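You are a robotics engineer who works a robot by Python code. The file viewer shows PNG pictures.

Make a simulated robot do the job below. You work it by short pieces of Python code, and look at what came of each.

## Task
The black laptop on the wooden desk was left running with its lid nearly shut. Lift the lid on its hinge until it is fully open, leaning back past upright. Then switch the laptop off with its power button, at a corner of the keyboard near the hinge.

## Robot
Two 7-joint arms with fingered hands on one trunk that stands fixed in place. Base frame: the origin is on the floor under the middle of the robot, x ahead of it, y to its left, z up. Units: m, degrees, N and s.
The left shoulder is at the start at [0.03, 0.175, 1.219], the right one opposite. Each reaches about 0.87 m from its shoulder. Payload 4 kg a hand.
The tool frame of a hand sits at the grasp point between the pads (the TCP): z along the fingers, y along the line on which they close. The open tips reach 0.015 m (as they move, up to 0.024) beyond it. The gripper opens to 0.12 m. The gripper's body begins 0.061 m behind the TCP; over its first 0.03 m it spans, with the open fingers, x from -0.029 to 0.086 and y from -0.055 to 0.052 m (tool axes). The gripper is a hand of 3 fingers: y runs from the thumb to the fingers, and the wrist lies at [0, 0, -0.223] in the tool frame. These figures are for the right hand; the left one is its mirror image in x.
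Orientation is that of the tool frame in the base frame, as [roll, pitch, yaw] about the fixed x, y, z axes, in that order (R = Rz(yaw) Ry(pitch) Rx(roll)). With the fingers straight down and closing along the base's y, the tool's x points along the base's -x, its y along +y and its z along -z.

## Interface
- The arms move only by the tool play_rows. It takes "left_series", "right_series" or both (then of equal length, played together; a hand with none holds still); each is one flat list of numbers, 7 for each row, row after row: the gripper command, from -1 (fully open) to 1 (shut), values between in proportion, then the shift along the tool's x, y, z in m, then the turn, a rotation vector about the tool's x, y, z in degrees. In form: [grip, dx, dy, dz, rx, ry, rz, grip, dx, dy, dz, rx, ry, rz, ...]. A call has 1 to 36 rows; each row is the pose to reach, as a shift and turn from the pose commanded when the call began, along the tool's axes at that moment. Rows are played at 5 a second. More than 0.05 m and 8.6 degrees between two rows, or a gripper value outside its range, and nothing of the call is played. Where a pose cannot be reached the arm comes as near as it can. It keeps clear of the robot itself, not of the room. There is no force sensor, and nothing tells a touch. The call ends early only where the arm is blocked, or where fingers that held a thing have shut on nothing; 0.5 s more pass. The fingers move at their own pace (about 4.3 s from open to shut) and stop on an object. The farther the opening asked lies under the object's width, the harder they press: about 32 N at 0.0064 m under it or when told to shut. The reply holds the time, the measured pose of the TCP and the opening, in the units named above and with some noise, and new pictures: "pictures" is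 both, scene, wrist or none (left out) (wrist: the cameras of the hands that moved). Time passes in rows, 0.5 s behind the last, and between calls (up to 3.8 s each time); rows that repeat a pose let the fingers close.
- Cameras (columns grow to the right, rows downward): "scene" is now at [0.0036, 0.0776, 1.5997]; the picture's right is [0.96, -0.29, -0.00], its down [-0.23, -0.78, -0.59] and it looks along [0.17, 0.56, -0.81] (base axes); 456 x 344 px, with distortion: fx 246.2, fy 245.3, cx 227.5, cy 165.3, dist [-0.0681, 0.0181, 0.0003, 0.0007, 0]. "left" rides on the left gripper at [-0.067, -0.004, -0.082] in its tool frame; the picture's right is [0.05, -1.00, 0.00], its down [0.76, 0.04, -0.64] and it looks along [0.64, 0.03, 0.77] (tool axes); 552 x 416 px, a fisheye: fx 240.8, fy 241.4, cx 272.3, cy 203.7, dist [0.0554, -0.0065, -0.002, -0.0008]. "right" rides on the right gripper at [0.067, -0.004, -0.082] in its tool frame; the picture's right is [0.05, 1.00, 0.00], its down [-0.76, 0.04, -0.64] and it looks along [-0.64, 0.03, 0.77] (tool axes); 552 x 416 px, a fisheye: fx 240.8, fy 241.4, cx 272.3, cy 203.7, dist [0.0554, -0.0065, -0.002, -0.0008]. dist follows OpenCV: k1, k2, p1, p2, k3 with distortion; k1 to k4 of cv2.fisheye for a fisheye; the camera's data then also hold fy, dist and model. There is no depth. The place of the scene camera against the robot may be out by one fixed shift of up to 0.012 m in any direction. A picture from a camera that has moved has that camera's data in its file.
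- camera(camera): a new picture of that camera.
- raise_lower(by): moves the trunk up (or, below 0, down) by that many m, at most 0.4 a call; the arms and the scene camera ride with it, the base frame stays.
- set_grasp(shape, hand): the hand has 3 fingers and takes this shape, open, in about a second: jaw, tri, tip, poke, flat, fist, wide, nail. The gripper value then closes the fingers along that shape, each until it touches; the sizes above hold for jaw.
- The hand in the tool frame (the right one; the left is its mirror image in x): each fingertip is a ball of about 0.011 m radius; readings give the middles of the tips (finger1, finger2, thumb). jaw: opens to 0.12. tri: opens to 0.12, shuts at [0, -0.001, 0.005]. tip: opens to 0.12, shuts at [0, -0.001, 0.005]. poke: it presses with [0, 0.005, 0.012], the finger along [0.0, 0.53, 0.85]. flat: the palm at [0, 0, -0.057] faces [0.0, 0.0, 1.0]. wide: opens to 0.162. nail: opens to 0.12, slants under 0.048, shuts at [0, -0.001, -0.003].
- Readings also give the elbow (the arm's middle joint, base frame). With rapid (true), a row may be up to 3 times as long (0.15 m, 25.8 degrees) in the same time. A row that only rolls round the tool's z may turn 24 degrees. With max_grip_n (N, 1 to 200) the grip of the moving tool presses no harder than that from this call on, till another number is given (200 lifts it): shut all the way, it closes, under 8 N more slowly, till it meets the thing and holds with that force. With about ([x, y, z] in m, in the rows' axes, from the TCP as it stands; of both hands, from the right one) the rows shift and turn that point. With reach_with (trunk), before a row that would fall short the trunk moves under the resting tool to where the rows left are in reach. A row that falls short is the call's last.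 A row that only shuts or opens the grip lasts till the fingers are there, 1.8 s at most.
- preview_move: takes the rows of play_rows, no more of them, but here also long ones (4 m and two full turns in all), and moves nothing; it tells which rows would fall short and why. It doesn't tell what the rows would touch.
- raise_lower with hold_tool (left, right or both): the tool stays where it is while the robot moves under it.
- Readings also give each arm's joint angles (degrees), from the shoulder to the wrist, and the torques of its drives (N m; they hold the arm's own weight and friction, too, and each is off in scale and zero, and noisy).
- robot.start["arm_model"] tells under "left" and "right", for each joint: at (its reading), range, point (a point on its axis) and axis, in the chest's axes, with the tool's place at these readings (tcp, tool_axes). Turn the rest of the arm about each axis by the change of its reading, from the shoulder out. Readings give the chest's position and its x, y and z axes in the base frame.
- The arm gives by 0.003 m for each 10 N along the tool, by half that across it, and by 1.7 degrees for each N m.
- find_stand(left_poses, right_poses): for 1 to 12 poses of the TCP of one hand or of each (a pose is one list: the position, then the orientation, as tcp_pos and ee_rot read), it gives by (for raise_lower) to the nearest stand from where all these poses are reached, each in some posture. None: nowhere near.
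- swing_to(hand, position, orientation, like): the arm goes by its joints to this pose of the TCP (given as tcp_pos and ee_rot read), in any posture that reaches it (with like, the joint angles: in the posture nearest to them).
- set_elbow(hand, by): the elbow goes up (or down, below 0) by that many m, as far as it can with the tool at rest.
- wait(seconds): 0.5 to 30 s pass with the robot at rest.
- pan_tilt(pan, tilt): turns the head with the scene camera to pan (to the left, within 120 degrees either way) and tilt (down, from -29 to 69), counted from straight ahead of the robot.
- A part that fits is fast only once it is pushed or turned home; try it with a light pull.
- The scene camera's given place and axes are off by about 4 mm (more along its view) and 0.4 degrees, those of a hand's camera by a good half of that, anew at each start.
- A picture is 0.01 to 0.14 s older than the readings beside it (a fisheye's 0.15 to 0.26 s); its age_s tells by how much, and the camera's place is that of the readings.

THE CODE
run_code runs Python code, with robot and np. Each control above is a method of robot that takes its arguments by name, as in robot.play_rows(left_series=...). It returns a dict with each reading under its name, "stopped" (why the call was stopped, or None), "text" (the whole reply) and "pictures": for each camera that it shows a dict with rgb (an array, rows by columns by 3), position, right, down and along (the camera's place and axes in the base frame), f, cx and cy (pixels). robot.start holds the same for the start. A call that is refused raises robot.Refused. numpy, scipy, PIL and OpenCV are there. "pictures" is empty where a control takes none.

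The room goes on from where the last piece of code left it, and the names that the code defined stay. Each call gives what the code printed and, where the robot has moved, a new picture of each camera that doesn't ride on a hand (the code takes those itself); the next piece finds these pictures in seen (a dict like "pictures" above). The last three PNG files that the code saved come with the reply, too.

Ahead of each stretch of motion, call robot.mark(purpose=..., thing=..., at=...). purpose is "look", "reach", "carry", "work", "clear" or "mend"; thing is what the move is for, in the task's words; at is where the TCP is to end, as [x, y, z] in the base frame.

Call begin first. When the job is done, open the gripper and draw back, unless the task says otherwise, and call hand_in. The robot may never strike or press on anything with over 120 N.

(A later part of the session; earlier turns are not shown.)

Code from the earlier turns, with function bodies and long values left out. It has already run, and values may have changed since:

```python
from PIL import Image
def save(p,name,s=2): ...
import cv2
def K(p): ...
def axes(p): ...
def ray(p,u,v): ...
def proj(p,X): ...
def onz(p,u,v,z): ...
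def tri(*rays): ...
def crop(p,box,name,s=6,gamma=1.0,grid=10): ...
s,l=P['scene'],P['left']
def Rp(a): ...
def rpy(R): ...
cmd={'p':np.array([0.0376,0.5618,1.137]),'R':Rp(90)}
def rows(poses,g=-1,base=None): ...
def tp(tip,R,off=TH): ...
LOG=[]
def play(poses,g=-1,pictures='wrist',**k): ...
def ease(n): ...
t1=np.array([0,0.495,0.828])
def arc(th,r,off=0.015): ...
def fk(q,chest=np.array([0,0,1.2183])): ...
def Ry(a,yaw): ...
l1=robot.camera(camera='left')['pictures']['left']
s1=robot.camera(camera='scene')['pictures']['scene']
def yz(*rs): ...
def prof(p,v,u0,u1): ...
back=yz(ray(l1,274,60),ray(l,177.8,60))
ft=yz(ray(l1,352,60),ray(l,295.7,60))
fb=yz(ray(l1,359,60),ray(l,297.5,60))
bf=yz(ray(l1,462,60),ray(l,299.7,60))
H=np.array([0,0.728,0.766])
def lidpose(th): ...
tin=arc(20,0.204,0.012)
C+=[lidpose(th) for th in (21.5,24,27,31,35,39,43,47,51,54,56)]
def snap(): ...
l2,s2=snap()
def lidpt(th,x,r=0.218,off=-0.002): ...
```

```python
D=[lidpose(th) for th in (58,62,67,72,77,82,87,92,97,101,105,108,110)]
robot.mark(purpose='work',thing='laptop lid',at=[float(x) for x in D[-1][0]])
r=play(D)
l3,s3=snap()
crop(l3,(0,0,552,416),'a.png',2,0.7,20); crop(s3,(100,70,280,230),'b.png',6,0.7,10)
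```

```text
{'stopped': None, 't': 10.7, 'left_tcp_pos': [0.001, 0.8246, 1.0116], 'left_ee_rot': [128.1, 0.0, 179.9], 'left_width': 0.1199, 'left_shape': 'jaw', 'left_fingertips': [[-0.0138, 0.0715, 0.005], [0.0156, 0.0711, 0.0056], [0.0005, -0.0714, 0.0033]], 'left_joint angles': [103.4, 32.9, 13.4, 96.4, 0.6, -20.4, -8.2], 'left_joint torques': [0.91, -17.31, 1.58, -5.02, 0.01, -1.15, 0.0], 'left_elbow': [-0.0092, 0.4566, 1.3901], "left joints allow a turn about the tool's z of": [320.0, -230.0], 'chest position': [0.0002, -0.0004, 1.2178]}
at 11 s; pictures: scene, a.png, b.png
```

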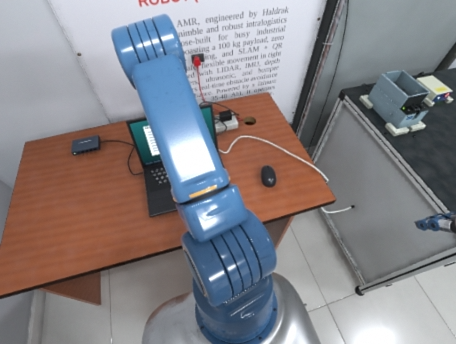

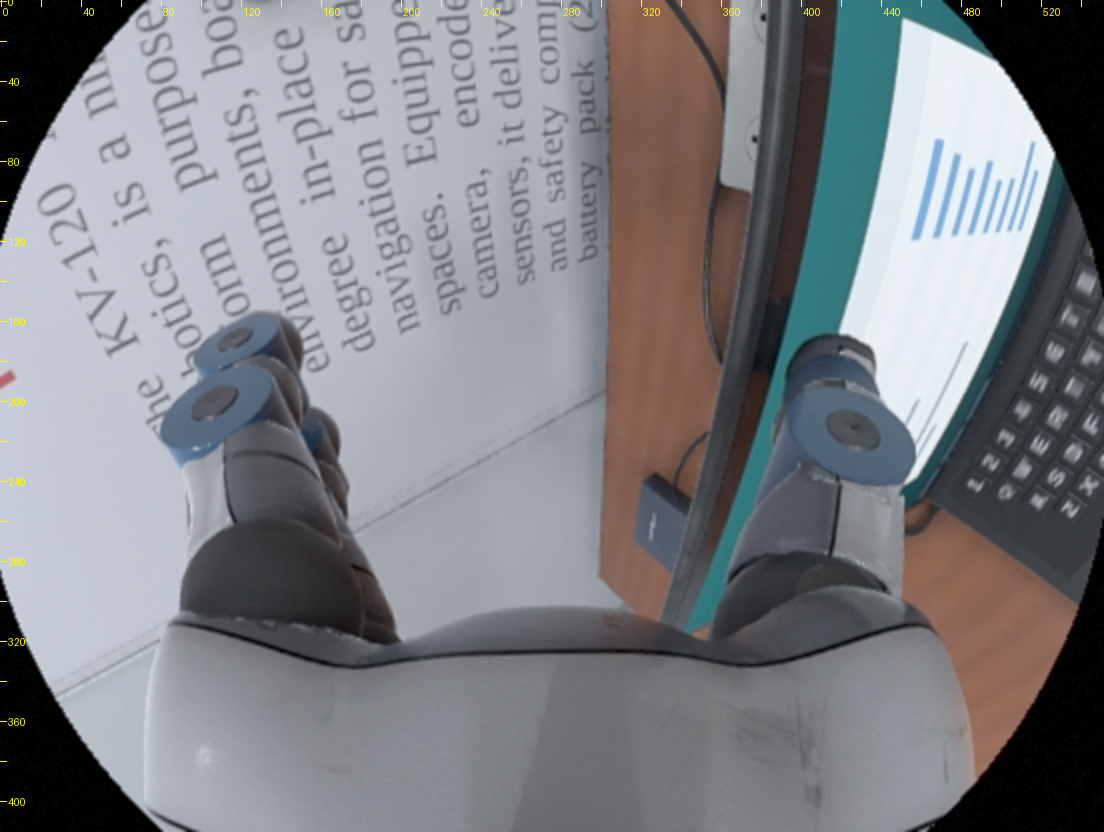

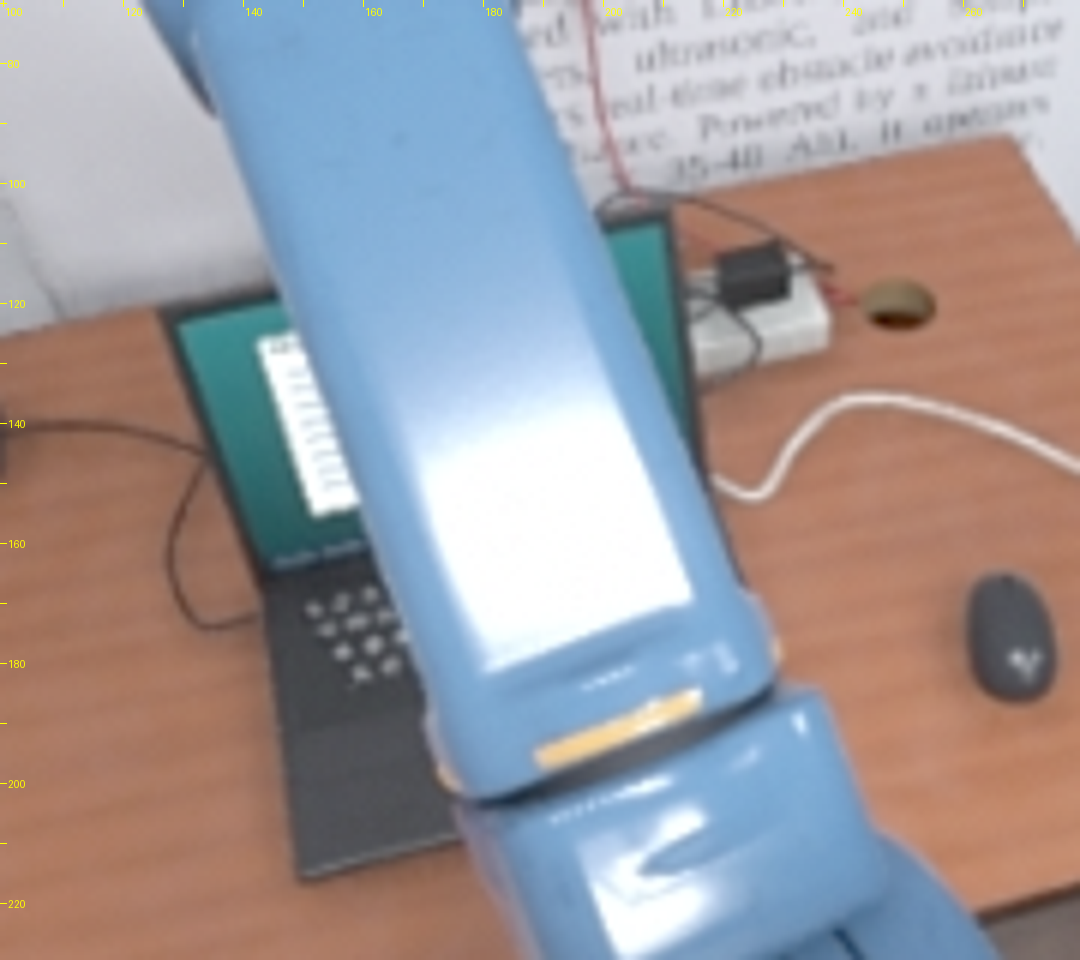

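```python
def patch(p,c,w=0.04,z=0.763,res=0.001):
    xs=np.arange(c[0]-w,c[0]+w,res);ys=np.arange(c[1]-w,c[1]+w,res)
    X,Y=np.meshgrid(xs,ys);uv=proj(p,np.stack([X.ravel(),Y.ravel(),np.full(X.size,z)],1)).reshape(*X.shape,2).astype(np.float32)
    return cv2.remap(p['rgb'],uv[...,0],uv[...,1],cv2.INTER_CUBIC)
def shift(pa,pb,c,w=0.035):
    a=patch(pa,c,w)[...,0].astype(np.float32);b=patch(pb,c,w)[...,0].astype(np.float32)
    W=np.eye(2,3,dtype=np.float32)
    cc,W=cv2.findTransformECC(a,b,W,cv2.MOTION_TRANSLATION,(3,100,1e-5),None,5); return W[:,2].round(1)
cb=onz(s,149,216,0.763);cm=onz(s,268,176,0.763);ch=onz(s,86,145,0.763)
def chk(sn): 
    a,b,c=shift(s,sn,cb),shift(s,sn,cm,0.06),shift(s,sn,ch,0.08); print('base mm',a,'mouse',b,'hub',c); return a-(b+c)/2
for x in (s1,s2,s3): chk(x)
for th in (106,108,110,112,114):
    print(th,proj(s3,[lidpt(th,-0.16),lidpt(th,0.16)]).round(1).tolist(),proj(l3,[lidpt(th,0.03),lidpt(th,0.06)]).round(1).tolist())
if np.linalg.norm(chk(s3))<2.5:
    E=[lidpose(th) for th in (112,114.5,116.5,118)]
    robot.mark(purpose='work',thing='laptop lid',at=[float(x) for x in E[-1][0]])
    r=play(E); l4,s4=snap(); chk(s4)
    crop(l4,(0,0,552,416),'a.png',2,0.7,20); crop(s4,(100,70,280,230),'b.png',6,0.7,10)
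```

```text
base mm [-0.1 -0.1] mouse [-0.1  0. ] hub [ 0.1 -0. ]
base mm [-0.1 -0.1] mouse [-0.1  0.1] hub [ 0.3 -0.3]
base mm [-0.1 -0.4] mouse [-0. -0.] hub [0.6 0.1]
106 [[127.8, 124.4], [213.2, 106.9]] [[399.1, 144.9], [414.1, 65.4]]
108 [[127.9, 123.5], [212.8, 106.1]] [[385.8, 136.8], [397.8, 61.1]]
110 [[128.0, 122.6], [212.3, 105.5]] [[374.2, 129.6], [383.6, 57.7]]
112 [[128.1, 121.9], [211.9, 104.9]] [[364.0, 123.1], [371.4, 54.9]]
114 [[128.3, 121.2], [211.5, 104.4]] [[355.2, 117.3], [361.0, 52.7]]
base mm [-0.1 -0.4] mouse [-0. -0.] hub [0.6 0.1]
{'stopped': None, 't': 12.0, 'left_tcp_pos': [0.0012, 0.8498, 1.0003], 'left_ee_rot': [128.6, -0.1, 179.8], 'left_width': 0.118, 'left_shape': 'jaw', 'left_fingertips': [[-0.0138, 0.0715, 0.005], [0.0156, 0.0711, 0.0056], [0.0005, -0.0714, 0.0033]], 'left_joint angles': [101.5, 37.0, 11.9, 88.9, 1.4, -16.6, -8.9], 'left_joint torques': [2.17, -17.97, 1.55, -4.52, -0.1, -1.15, 0.05], 'left_elbow': [-0.0059, 0.4725, 1.3687], "left joints allow a turn about the tool's z of": [320.0, -250.0], 'chest position': [0.0003, -0.0003, 1.2178]}
base mm [-0.1 -0.2] mouse [0.  0.2] hub [0.4 0.2]
at 12 s; pictures: scene, a.png, b.png
```

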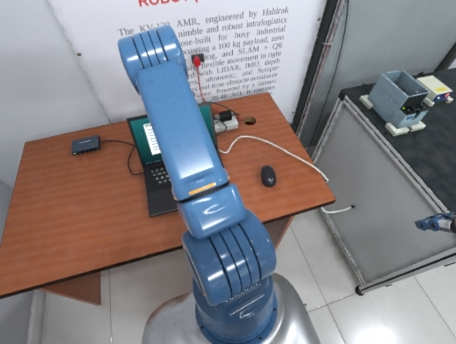

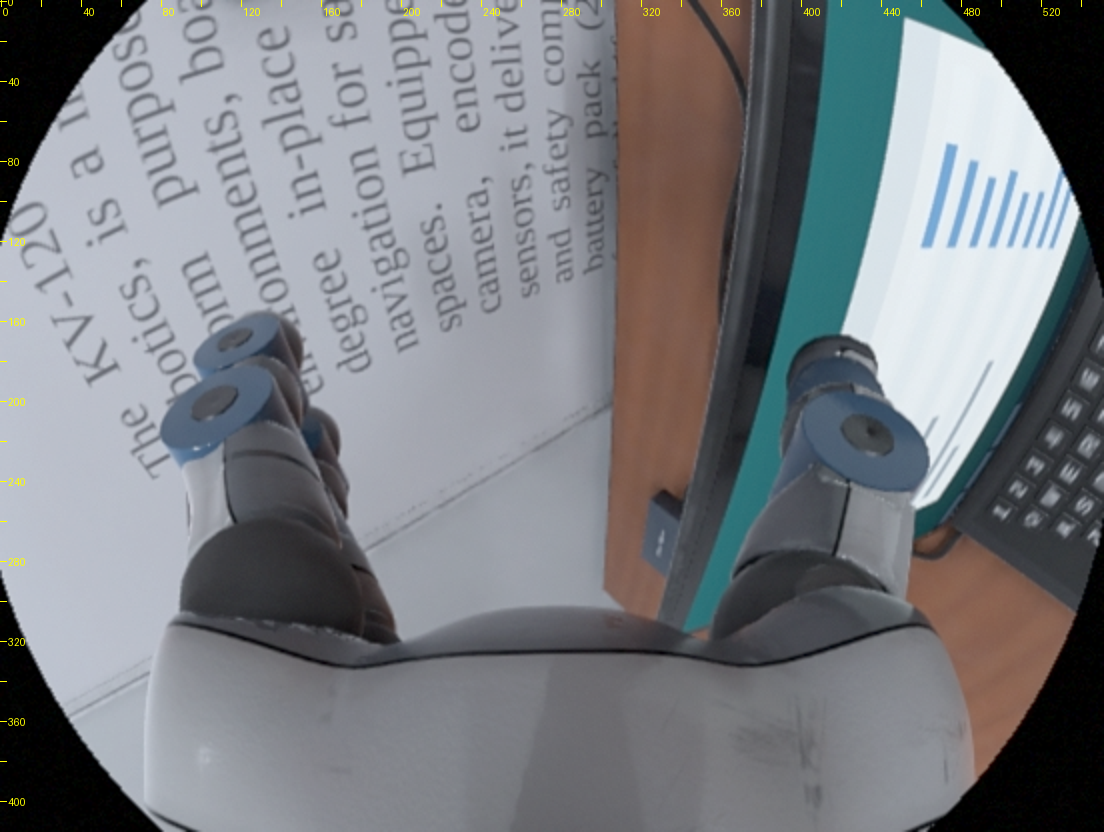

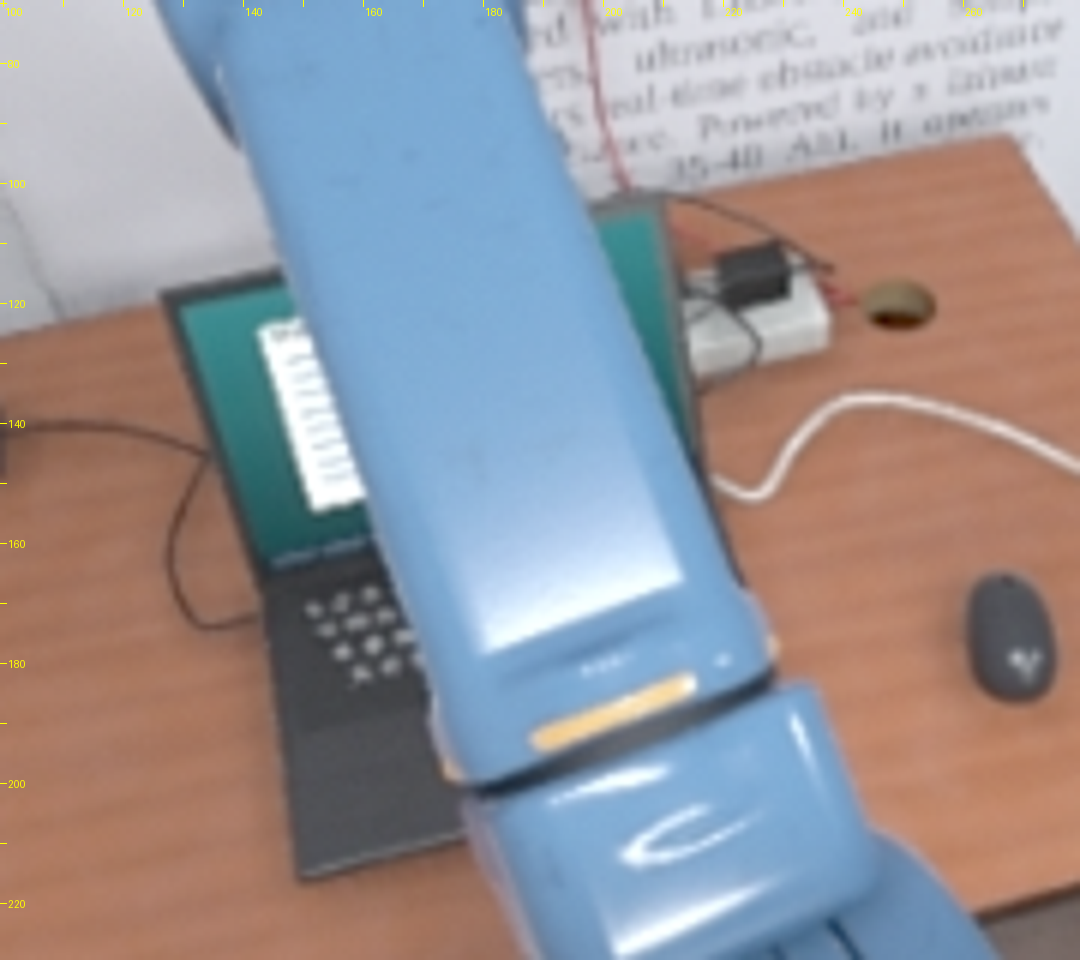

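```python
for th in (114,115,116,117,118,119,120):
    print(th,proj(l4,[lidpt(th,0.03),lidpt(th,0.06)]).round(1).tolist())
prof(l3,57,374,402);prof(l4,57,368,398)
def lidtex(p,th,off=0.001):
    xs=np.arange(-0.16,0.1,0.0005);rs=np.arange(0.225,0,-0.0005)
    X,Rr=np.meshgrid(xs,rs);t=np.radians(th)
    Pn=np.stack([X.ravel(),H[1]-Rr.ravel()*np.cos(t)-off*np.sin(t),H[2]+Rr.ravel()*np.sin(t)-off*np.cos(t)],1)
    uv=proj(p,Pn).reshape(*X.shape,2).astype(np.float32)
    return cv2.remap(p['rgb'],uv[...,0],uv[...,1],cv2.INTER_CUBIC)
def lidang(p,lo,hi):
    a=lidtex(l3,110)[20:200,370:480].astype(float);best=[]
    for th in np.arange(lo,hi,0.1):
        b=lidtex(p,th)[20:200,370:480].astype(float);best.append((np.corrcoef(a.ravel(),b.ravel())[0,1],th))
    return max(best)
print(lidang(l4,112,121))
for r in LOG:
    q=r['left_joint angles'];p,R,pts,ax=fk(q);print(r['left_joint torques'])
print(cmd['p'],rpy(cmd['R']))
Image.fromarray(np.vstack([lidtex(l3,110),lidtex(l4,118)])).save('a.png')
```

```text
114 [[386.1, 143.6], [398.6, 66.8]]
115 [[380.7, 139.5], [391.8, 64.8]]
116 [[375.6, 135.6], [385.5, 63.0]]
117 [[371.0, 132.0], [379.8, 61.3]]
118 [[366.7, 128.6], [374.5, 59.9]]
119 [[362.7, 125.4], [369.7, 58.5]]
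120 [[359.0, 122.4], [365.3, 57.3]]
57 [(374, 118, 129), (375, 118, 129), (376, 118, 128), (377, 114, 124), (378, 114, 123), (379, 108, 117), (380, 69, 77), (381, 37, 43), (382, 31, 38), (383, 35, 40), (384, 38, 44), (385, 41, 48), (386, 49, 57), (387, 65, 74), (388, 63, 71), (389, 50, 57), (390, 41, 47), (391, 34, 38), (392, 28, 30), (393, 26, 27), (394, 27, 29), (395, 28, 29), (396, 28, 30), (397, 28, 29), (398, 20, 19), (399, 20, 16), (400, 25, 19), (401, 27, 18)]
57 [(368, 58, 34), (369, 55, 34), (370, 52, 37), (371, 43, 38), (372, 34, 36), (373, 63, 69), (374, 58, 64), (375, 35, 40), (376, 33, 38), (377, 37, 43), (378, 39, 45), (379, 40, 46), (380, 51, 59), (381, 66, 73), (382, 53, 60), (383, 40, 45), (384, 32, 37), (385, 26, 31), (386, 25, 29), (387, 26, 30), (388, 27, 29), (389, 27, 30), (390, 27, 30), (391, 25, 29), (392, 17, 19), (393, 17, 20), (394, 17, 21), (395, 17, 21), (396, 16, 21), (397, 18, 22)]
(np.float64(0.987629032410712), np.float64(117.2999999999997))
[2.1, -12.66, 1.11, 2.55, -0.27, -1.06, -0.04]
[2.78, -15.43, 0.64, -2.31, -0.05, -1.58, 0.01]
[0.91, -17.31, 1.58, -5.02, 0.01, -1.15, 0.0]
[2.17, -17.97, 1.55, -4.52, -0.1, -1.15, 0.05]
[0.     0.851  1.0005] [128.7727   0.     180.    ]
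at 12 s; pictures: a.png
```

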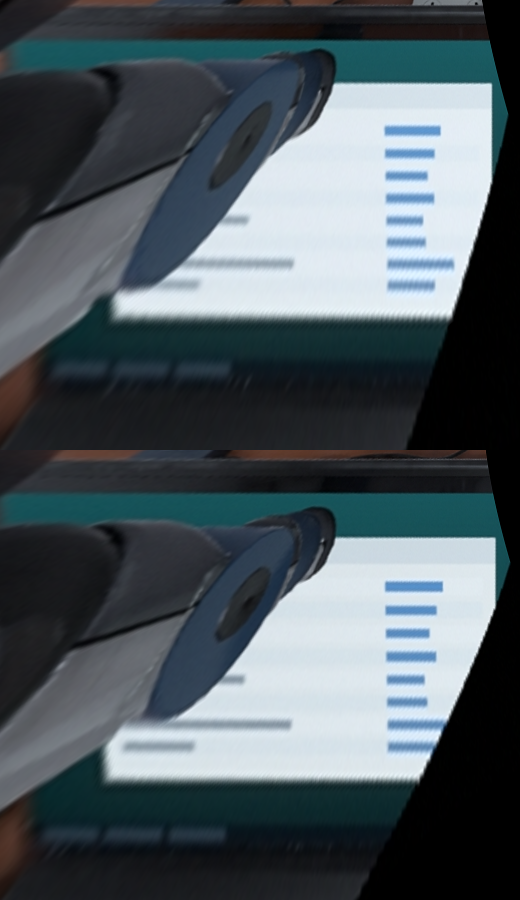

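```python
def step(ths):
    E=[lidpose(th) for th in ths]
    robot.mark(purpose='work',thing='laptop lid',at=[float(x) for x in E[-1][0]])
    r=play(E); a,b=snap(); d=chk(b); print('err',np.array(r['left_tcp_pos'])-cmd['p'],'lid',lidang(a,112,ths[-1]+4))
    crop(a,(0,0,552,416),'a.png',2,0.7,20); crop(b,(100,70,280,230),'b.png',6,0.7,10)
    return a,b
l5,s5=step((119.5,121))
```

```text
{'stopped': None, 't': 12.7, 'left_tcp_pos': [0.0008, 0.8594, 0.9947], 'left_ee_rot': [129.1, -0.1, 179.8], 'left_width': 0.1185, 'left_shape': 'jaw', 'left_fingertips': [[-0.0138, 0.0715, 0.005], [0.0156, 0.0711, 0.0056], [0.0003, -0.063, 0.0054]], 'left_joint angles': [100.9, 38.7, 11.4, 85.4, 1.5, -14.5, -9.1], 'left_joint torques': [1.7, -19.3, 1.27, -4.97, -0.03, -1.22, 0.0], 'left_elbow': [-0.0066, 0.4747, 1.3623], "left joints allow a turn about the tool's z of": [320.0, -250.0], 'chest position': [0.0002, -0.0001, 1.2178]}
base mm [-0.2 -0.3] mouse [-0.   0.2] hub [0.3 0.2]
err [ 0.0008 -0.0008 -0.0008] lid (np.float64(0.9743741763920657), np.float64(122.99999999999937))
at 13 s; pictures: scene, a.png, b.png
```

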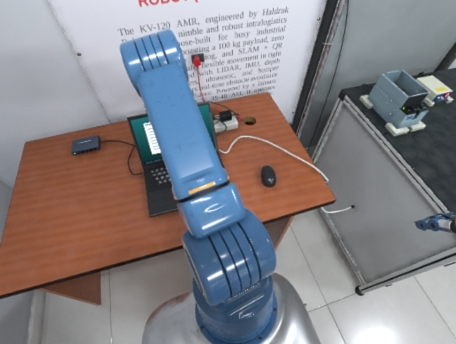

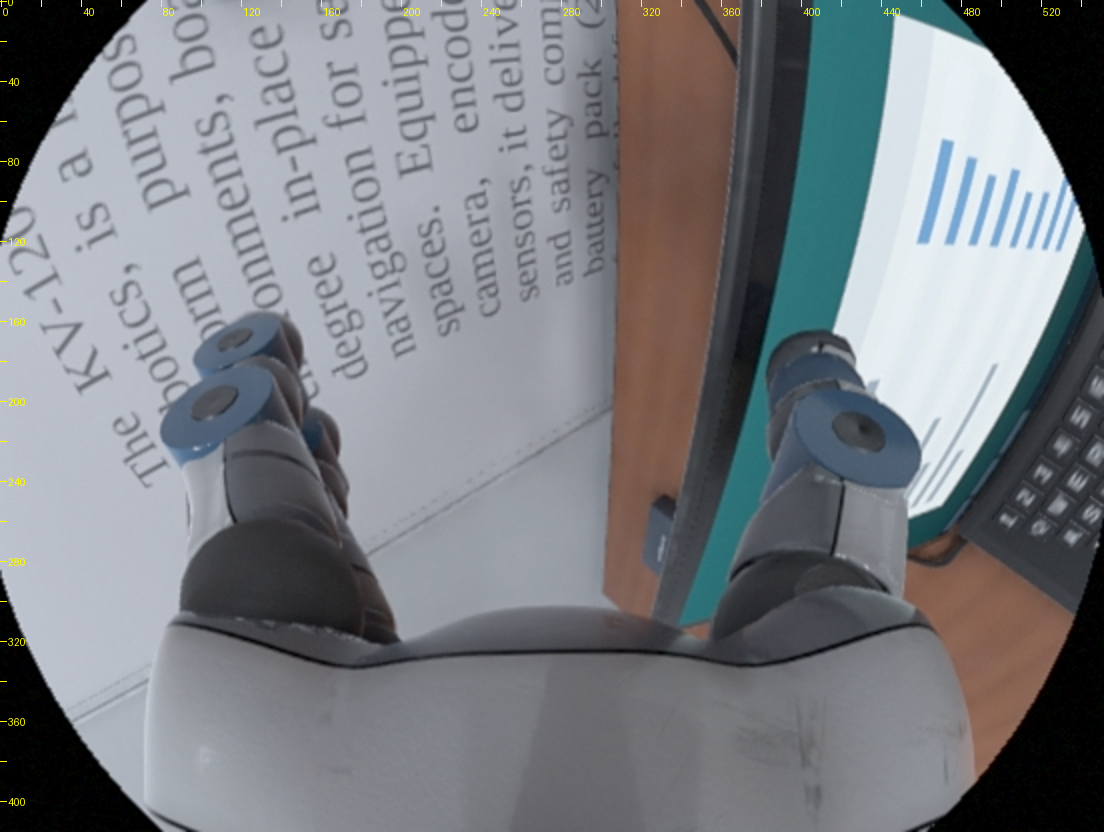

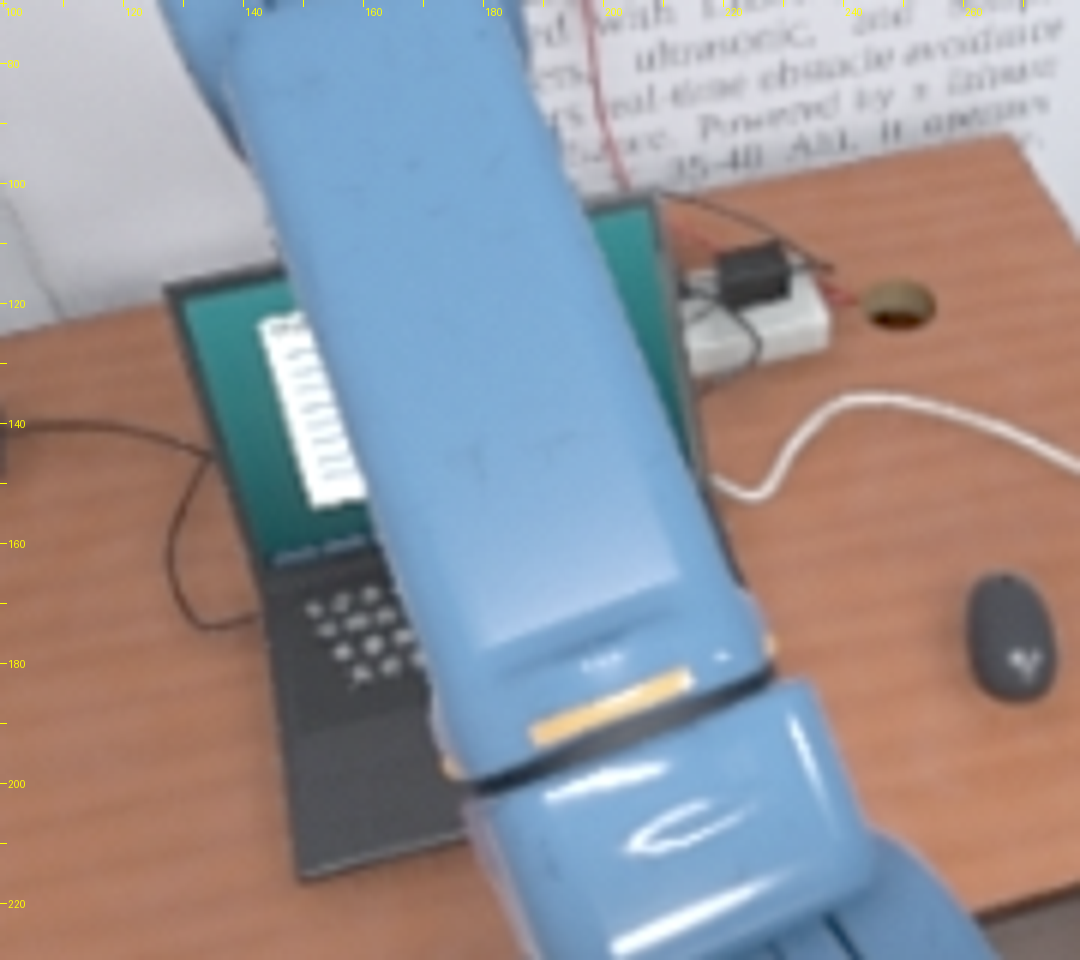

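```python
l6,s6=step((122.5,124.5,126))
```

```text
{'stopped': None, 't': 13.8, 'left_tcp_pos': [0.0003, 0.873, 0.9862], 'left_ee_rot': [129.9, -0.2, 179.6], 'left_width': 0.1177, 'left_shape': 'jaw', 'left_fingertips': [[-0.0138, 0.0715, 0.005], [0.0156, 0.0711, 0.0056], [0.0001, -0.0609, 0.0065]], 'left_joint angles': [99.7, 41.7, 10.3, 80.1, 2.0, -11.5, -9.4], 'left_joint torques': [2.39, -18.23, 1.11, -5.37, -0.07, -1.04, 0.0], 'left_elbow': [-0.0074, 0.4845, 1.3459], "left joints allow a turn about the tool's z of": [320.0, -270.0], 'chest position': [0.0007, -0.0005, 1.2179]}
base mm [-0.2 -0.1] mouse [0.  0.1] hub [0.3 0.4]
err [ 0.0003 -0.002  -0.0001] lid (np.float64(0.9320626453524321), np.float64(127.7999999999991))
at 14 s; pictures: scene, a.png, b.png
```

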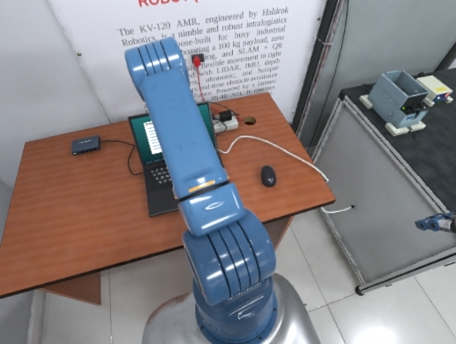

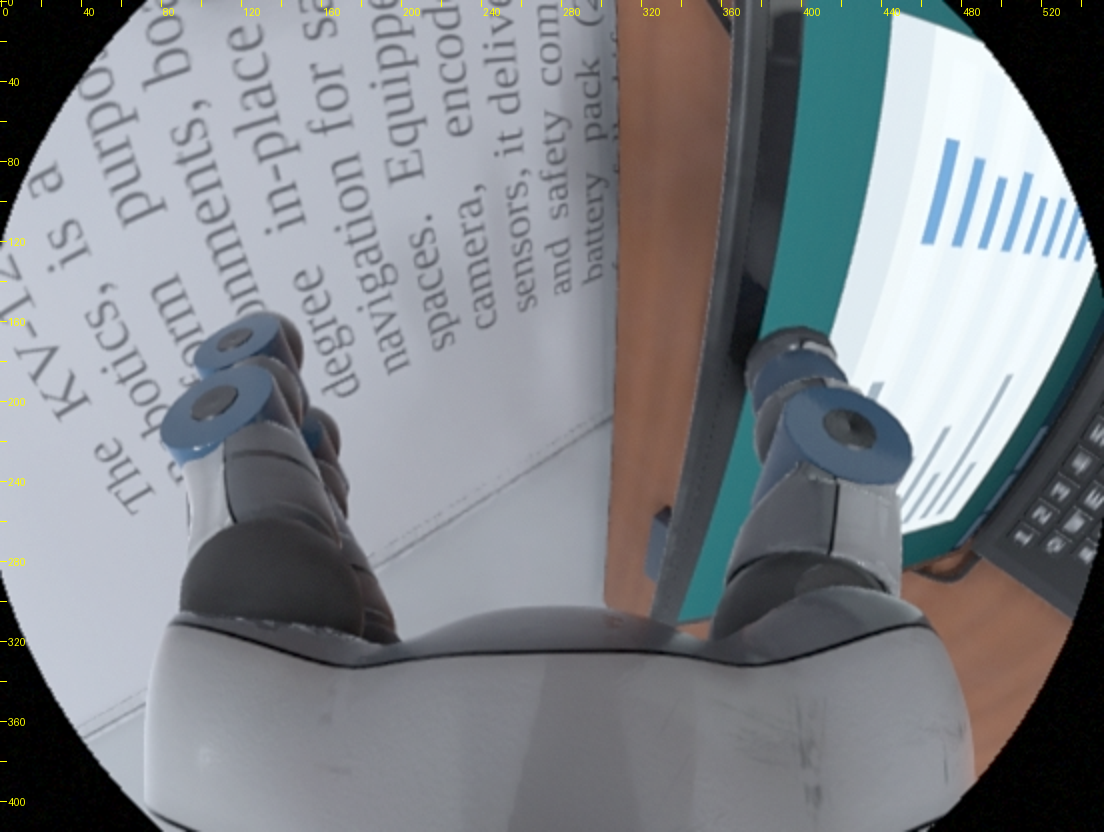

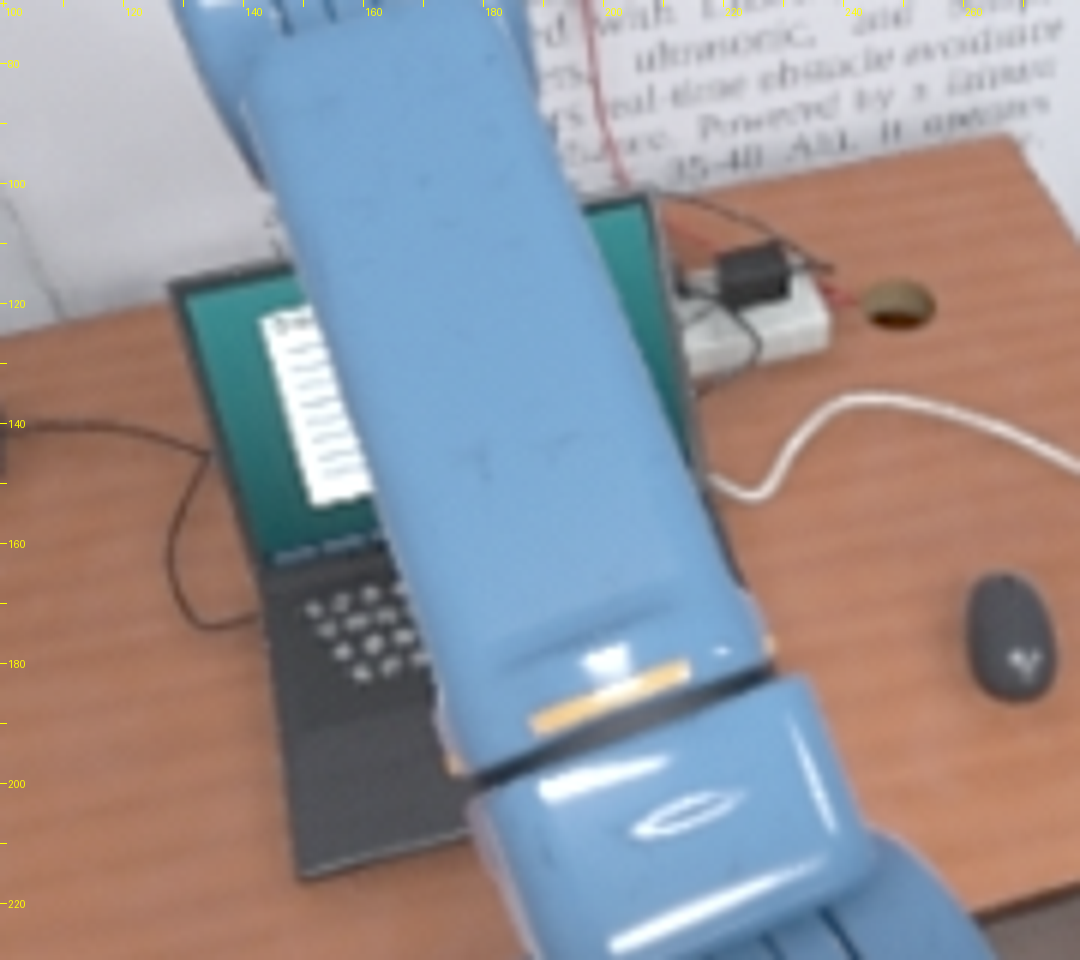

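```python
l7,s7=step((127.5,129,130))
```

```text
{'stopped': None, 't': 14.9, 'left_tcp_pos': [0.0001, 0.8867, 0.9788], 'left_ee_rot': [130.1, -0.2, 179.8], 'left_width': 0.1169, 'left_shape': 'jaw', 'left_fingertips': [[-0.0138, 0.0715, 0.005], [0.0156, 0.0711, 0.0056], [0.0003, -0.0657, 0.0048]], 'left_joint angles': [98.9, 44.1, 9.5, 75.5, 2.3, -9.1, -9.5], 'left_joint torques': [2.0, -17.65, 0.9, -4.22, -0.04, -0.66, -0.04], 'left_elbow': [-0.0045, 0.4847, 1.3312], "left joints allow a turn about the tool's z of": [320.0, -280.0], 'chest position': [0.0007, -0.0003, 1.2179]}
base mm [-2.1  3.8] mouse [-0.2  0.2] hub [0.4 0.1]
err [0.0001 0.0005 0.0007] lid (np.float64(0.8472360869997047), np.float64(131.79999999999887))
at 15 s; pictures: scene, a.png, b.png
```

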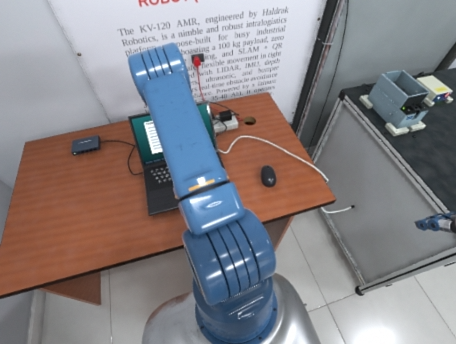

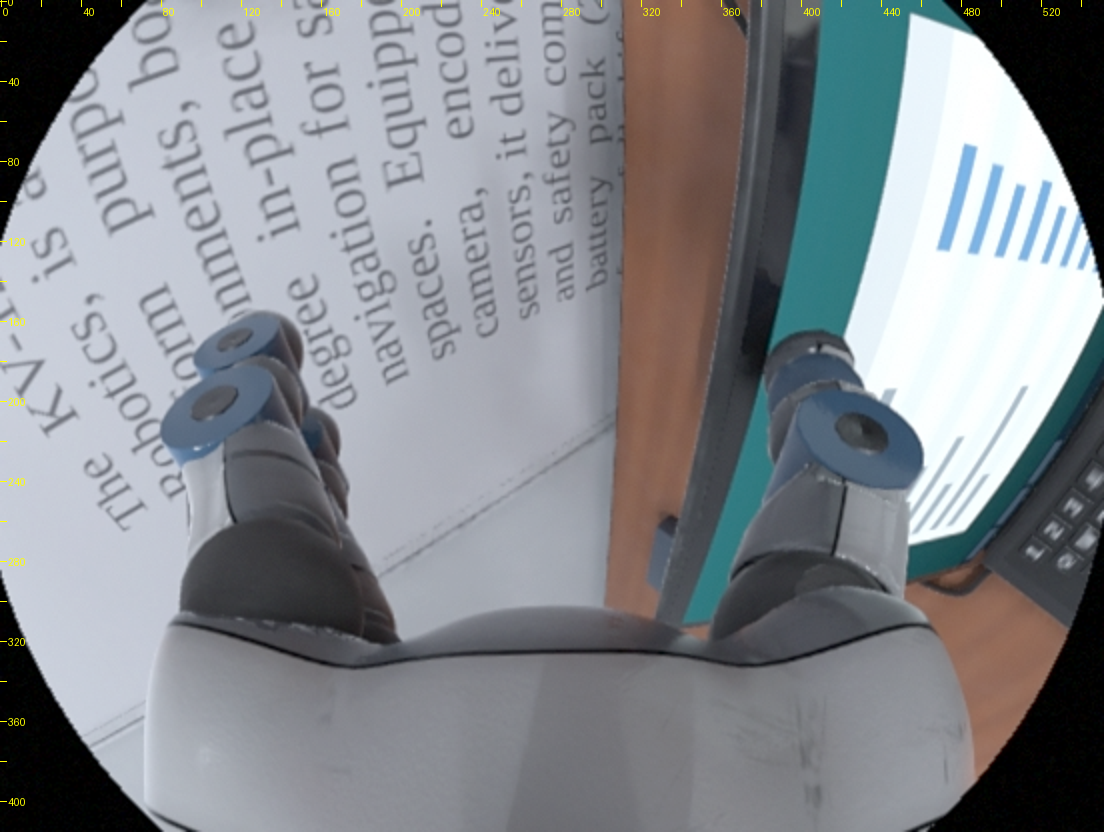

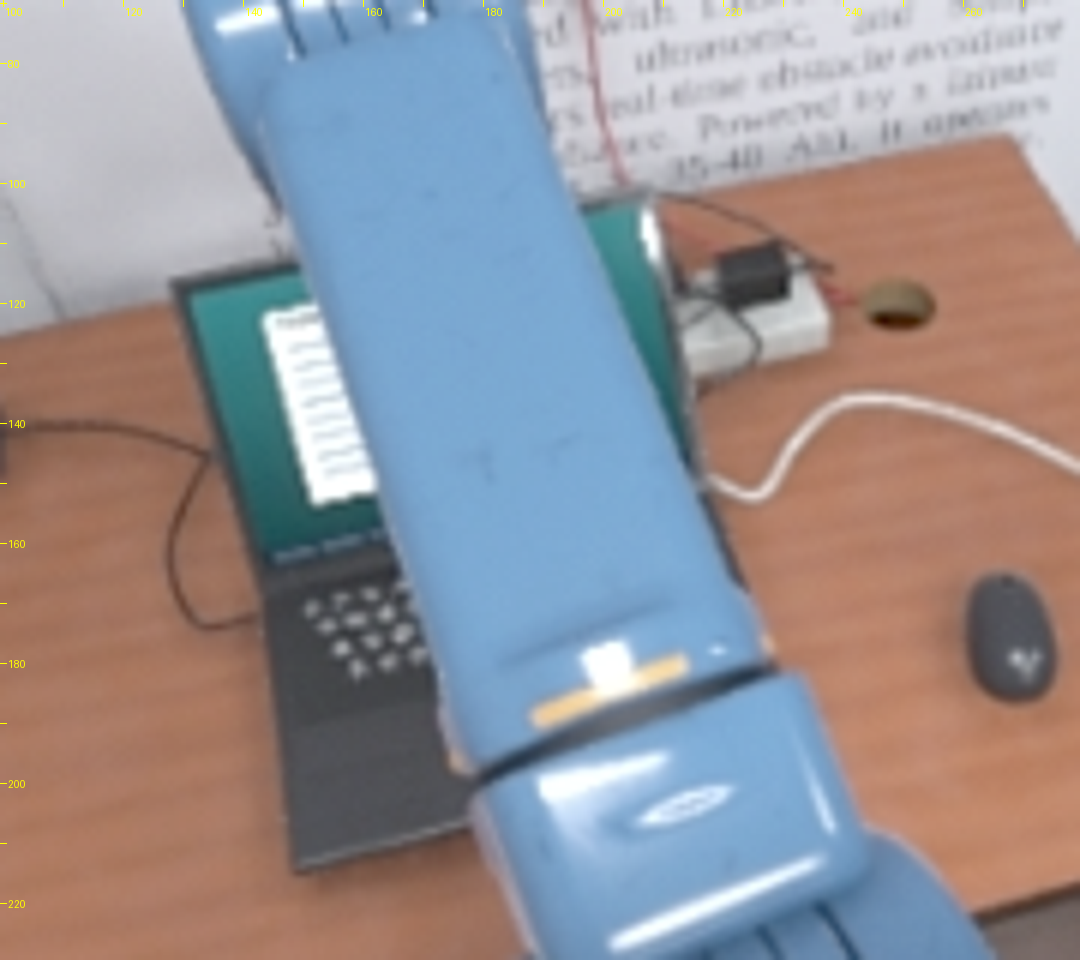

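```python
F=[lidpose(th) for th in (129.2,128.2,127,125.3,122.5)]
p0,R0=F[-1];a0=30+10*(122.5-21.5)/110
p3=np.array([0.08,0.70,0.98]);p1=p0+np.array([0,-0.05,0.035]);p2=p3+np.array([-0.03,0.04,0.04])
for x in (0.09,0.21,0.35,0.5,0.65,0.79,0.9,0.97,1.0):
    F.append(((1-x)**3*p0+3*(1-x)**2*x*p1+3*(1-x)*x*x*p2+x**3*p3,Rp(a0+(72-a0)*x)))
t=robot.preview_move(left_series=rows(F))['text'];print(t)
if t.startswith('every'):
    robot.mark(purpose='clear',thing='laptop lid',at=[float(x) for x in F[-1][0]])
    r=play(F); l8,s8=snap()
    try: chk(s8)
    except Exception as e: print(e)
    crop(l8,(0,0,552,416),'a.png',2,0.7,20); crop(s8,(100,70,280,230),'b.png',6,0.7,10)
```

```text
every row is in reach
left fingertips at the last pose, as now bent (base frame): [[0.095, 0.769, 0.996], [0.065, 0.769, 0.996], [0.08, 0.639, 0.954]]
{'stopped': None, 't': 18.1, 'left_tcp_pos': [0.081, 0.699, 0.9791], 'left_ee_rot': [162.1, 0.1, -180.0], 'left_width': 0.1197, 'left_shape': 'jaw', 'left_fingertips': [[-0.0138, 0.0715, 0.005], [0.0156, 0.0711, 0.0056], [0.0, -0.0723, 0.0027]], 'left_joint angles': [72.9, 25.6, -13.5, 101.8, 6.3, 15.6, 1.3], 'left_joint torques': [0.94, -15.63, 0.1, -4.07, 0.03, -0.3, -0.05], 'left_elbow': [0.0719, 0.4313, 1.4283], "left joints allow a turn about the tool's z of": [230.0, -220.0], 'chest position': [0.0001, -0.0002, 1.2183]}
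base mm [-0.4  0.2] mouse [-0.1  0.2] hub [ 0.3 -0.1]
at 18 s; pictures: scene, a.png, b.png
```

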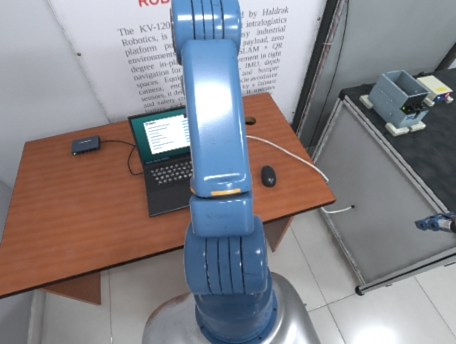

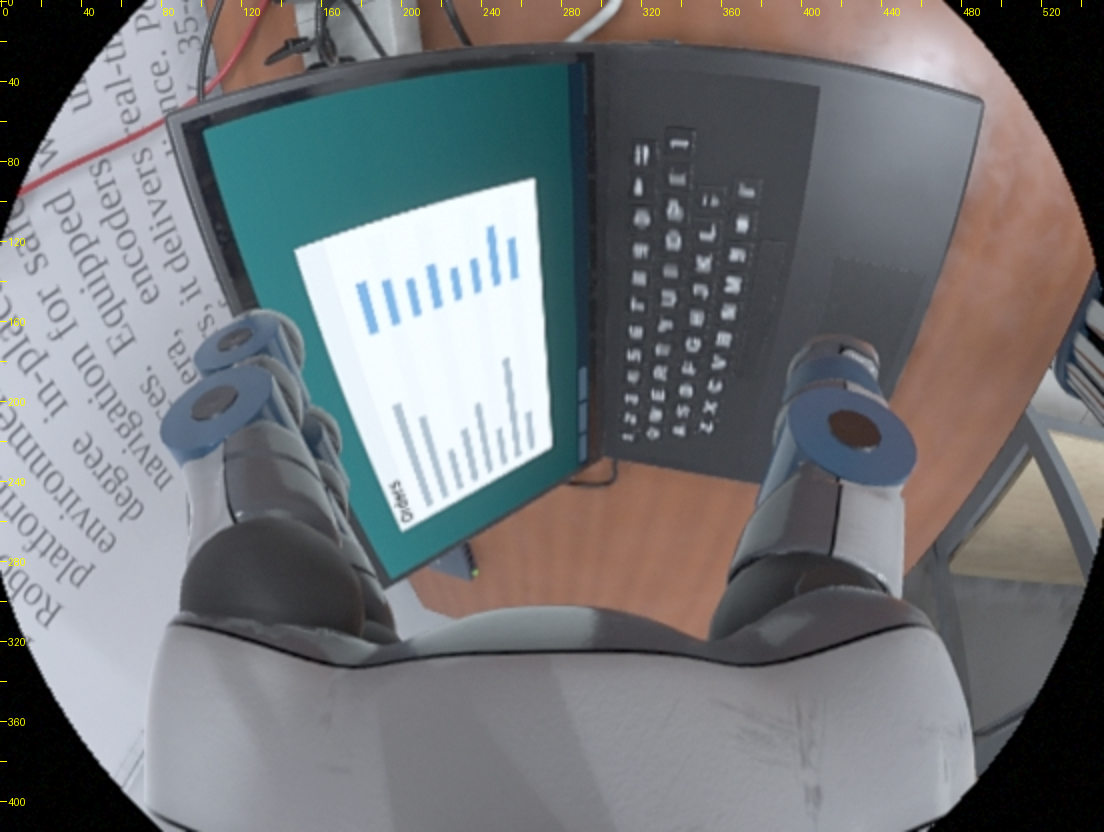

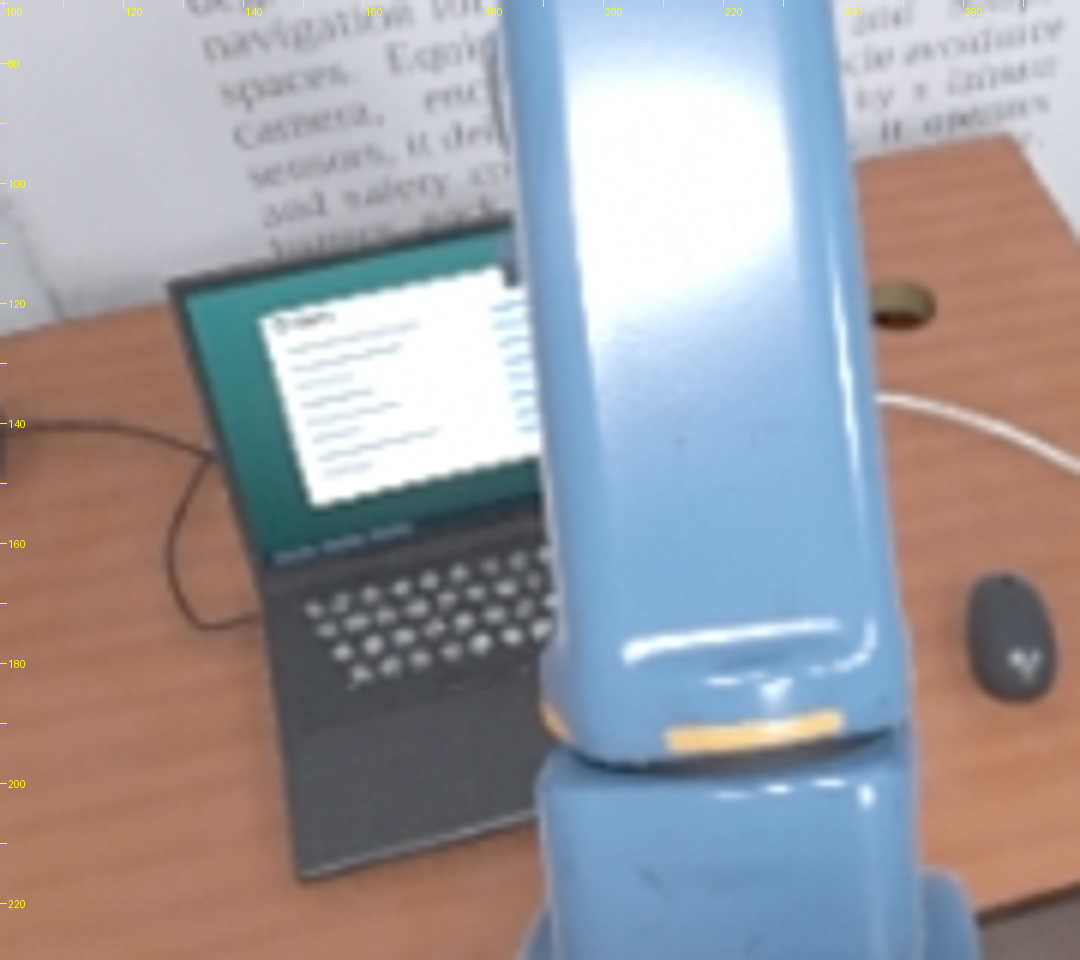

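```python
def avg(cam='left',n=12):
    ps=[robot.camera(camera=cam)['pictures'][cam] for _ in range(n)]
    p=dict(ps[0]);p['f32']=np.mean([q['rgb'].astype(np.float32) for q in ps],0);p['rgb']=p['f32'].round().astype(np.uint8)
    for k in('position','right','down','along'):p[k]=np.mean([q[k] for q in ps],0)
    print('frame diff',np.abs(ps[0]['rgb'].astype(float)-ps[1]['rgb']).mean())
    return p
def enh(p,lo,hi):
    q=dict(p);q['rgb']=(np.clip((p.get('f32',p['rgb'].astype(float))-lo)/(hi-lo),0,1)*255).astype(np.uint8);return q
l8=avg()
crop(enh(l8,15,90),(270,5,400,105),'a.png',9,1,10)
crop(enh(l8,15,90),(280,170,390,255),'b.png',10,1,10)
crop(enh(l3,10,80),(450,170,552,310),'c.png',7,1,10)
```

```text
frame diff 3.0361099498327757
at 18 s; pictures: a.png, b.png, c.png
```

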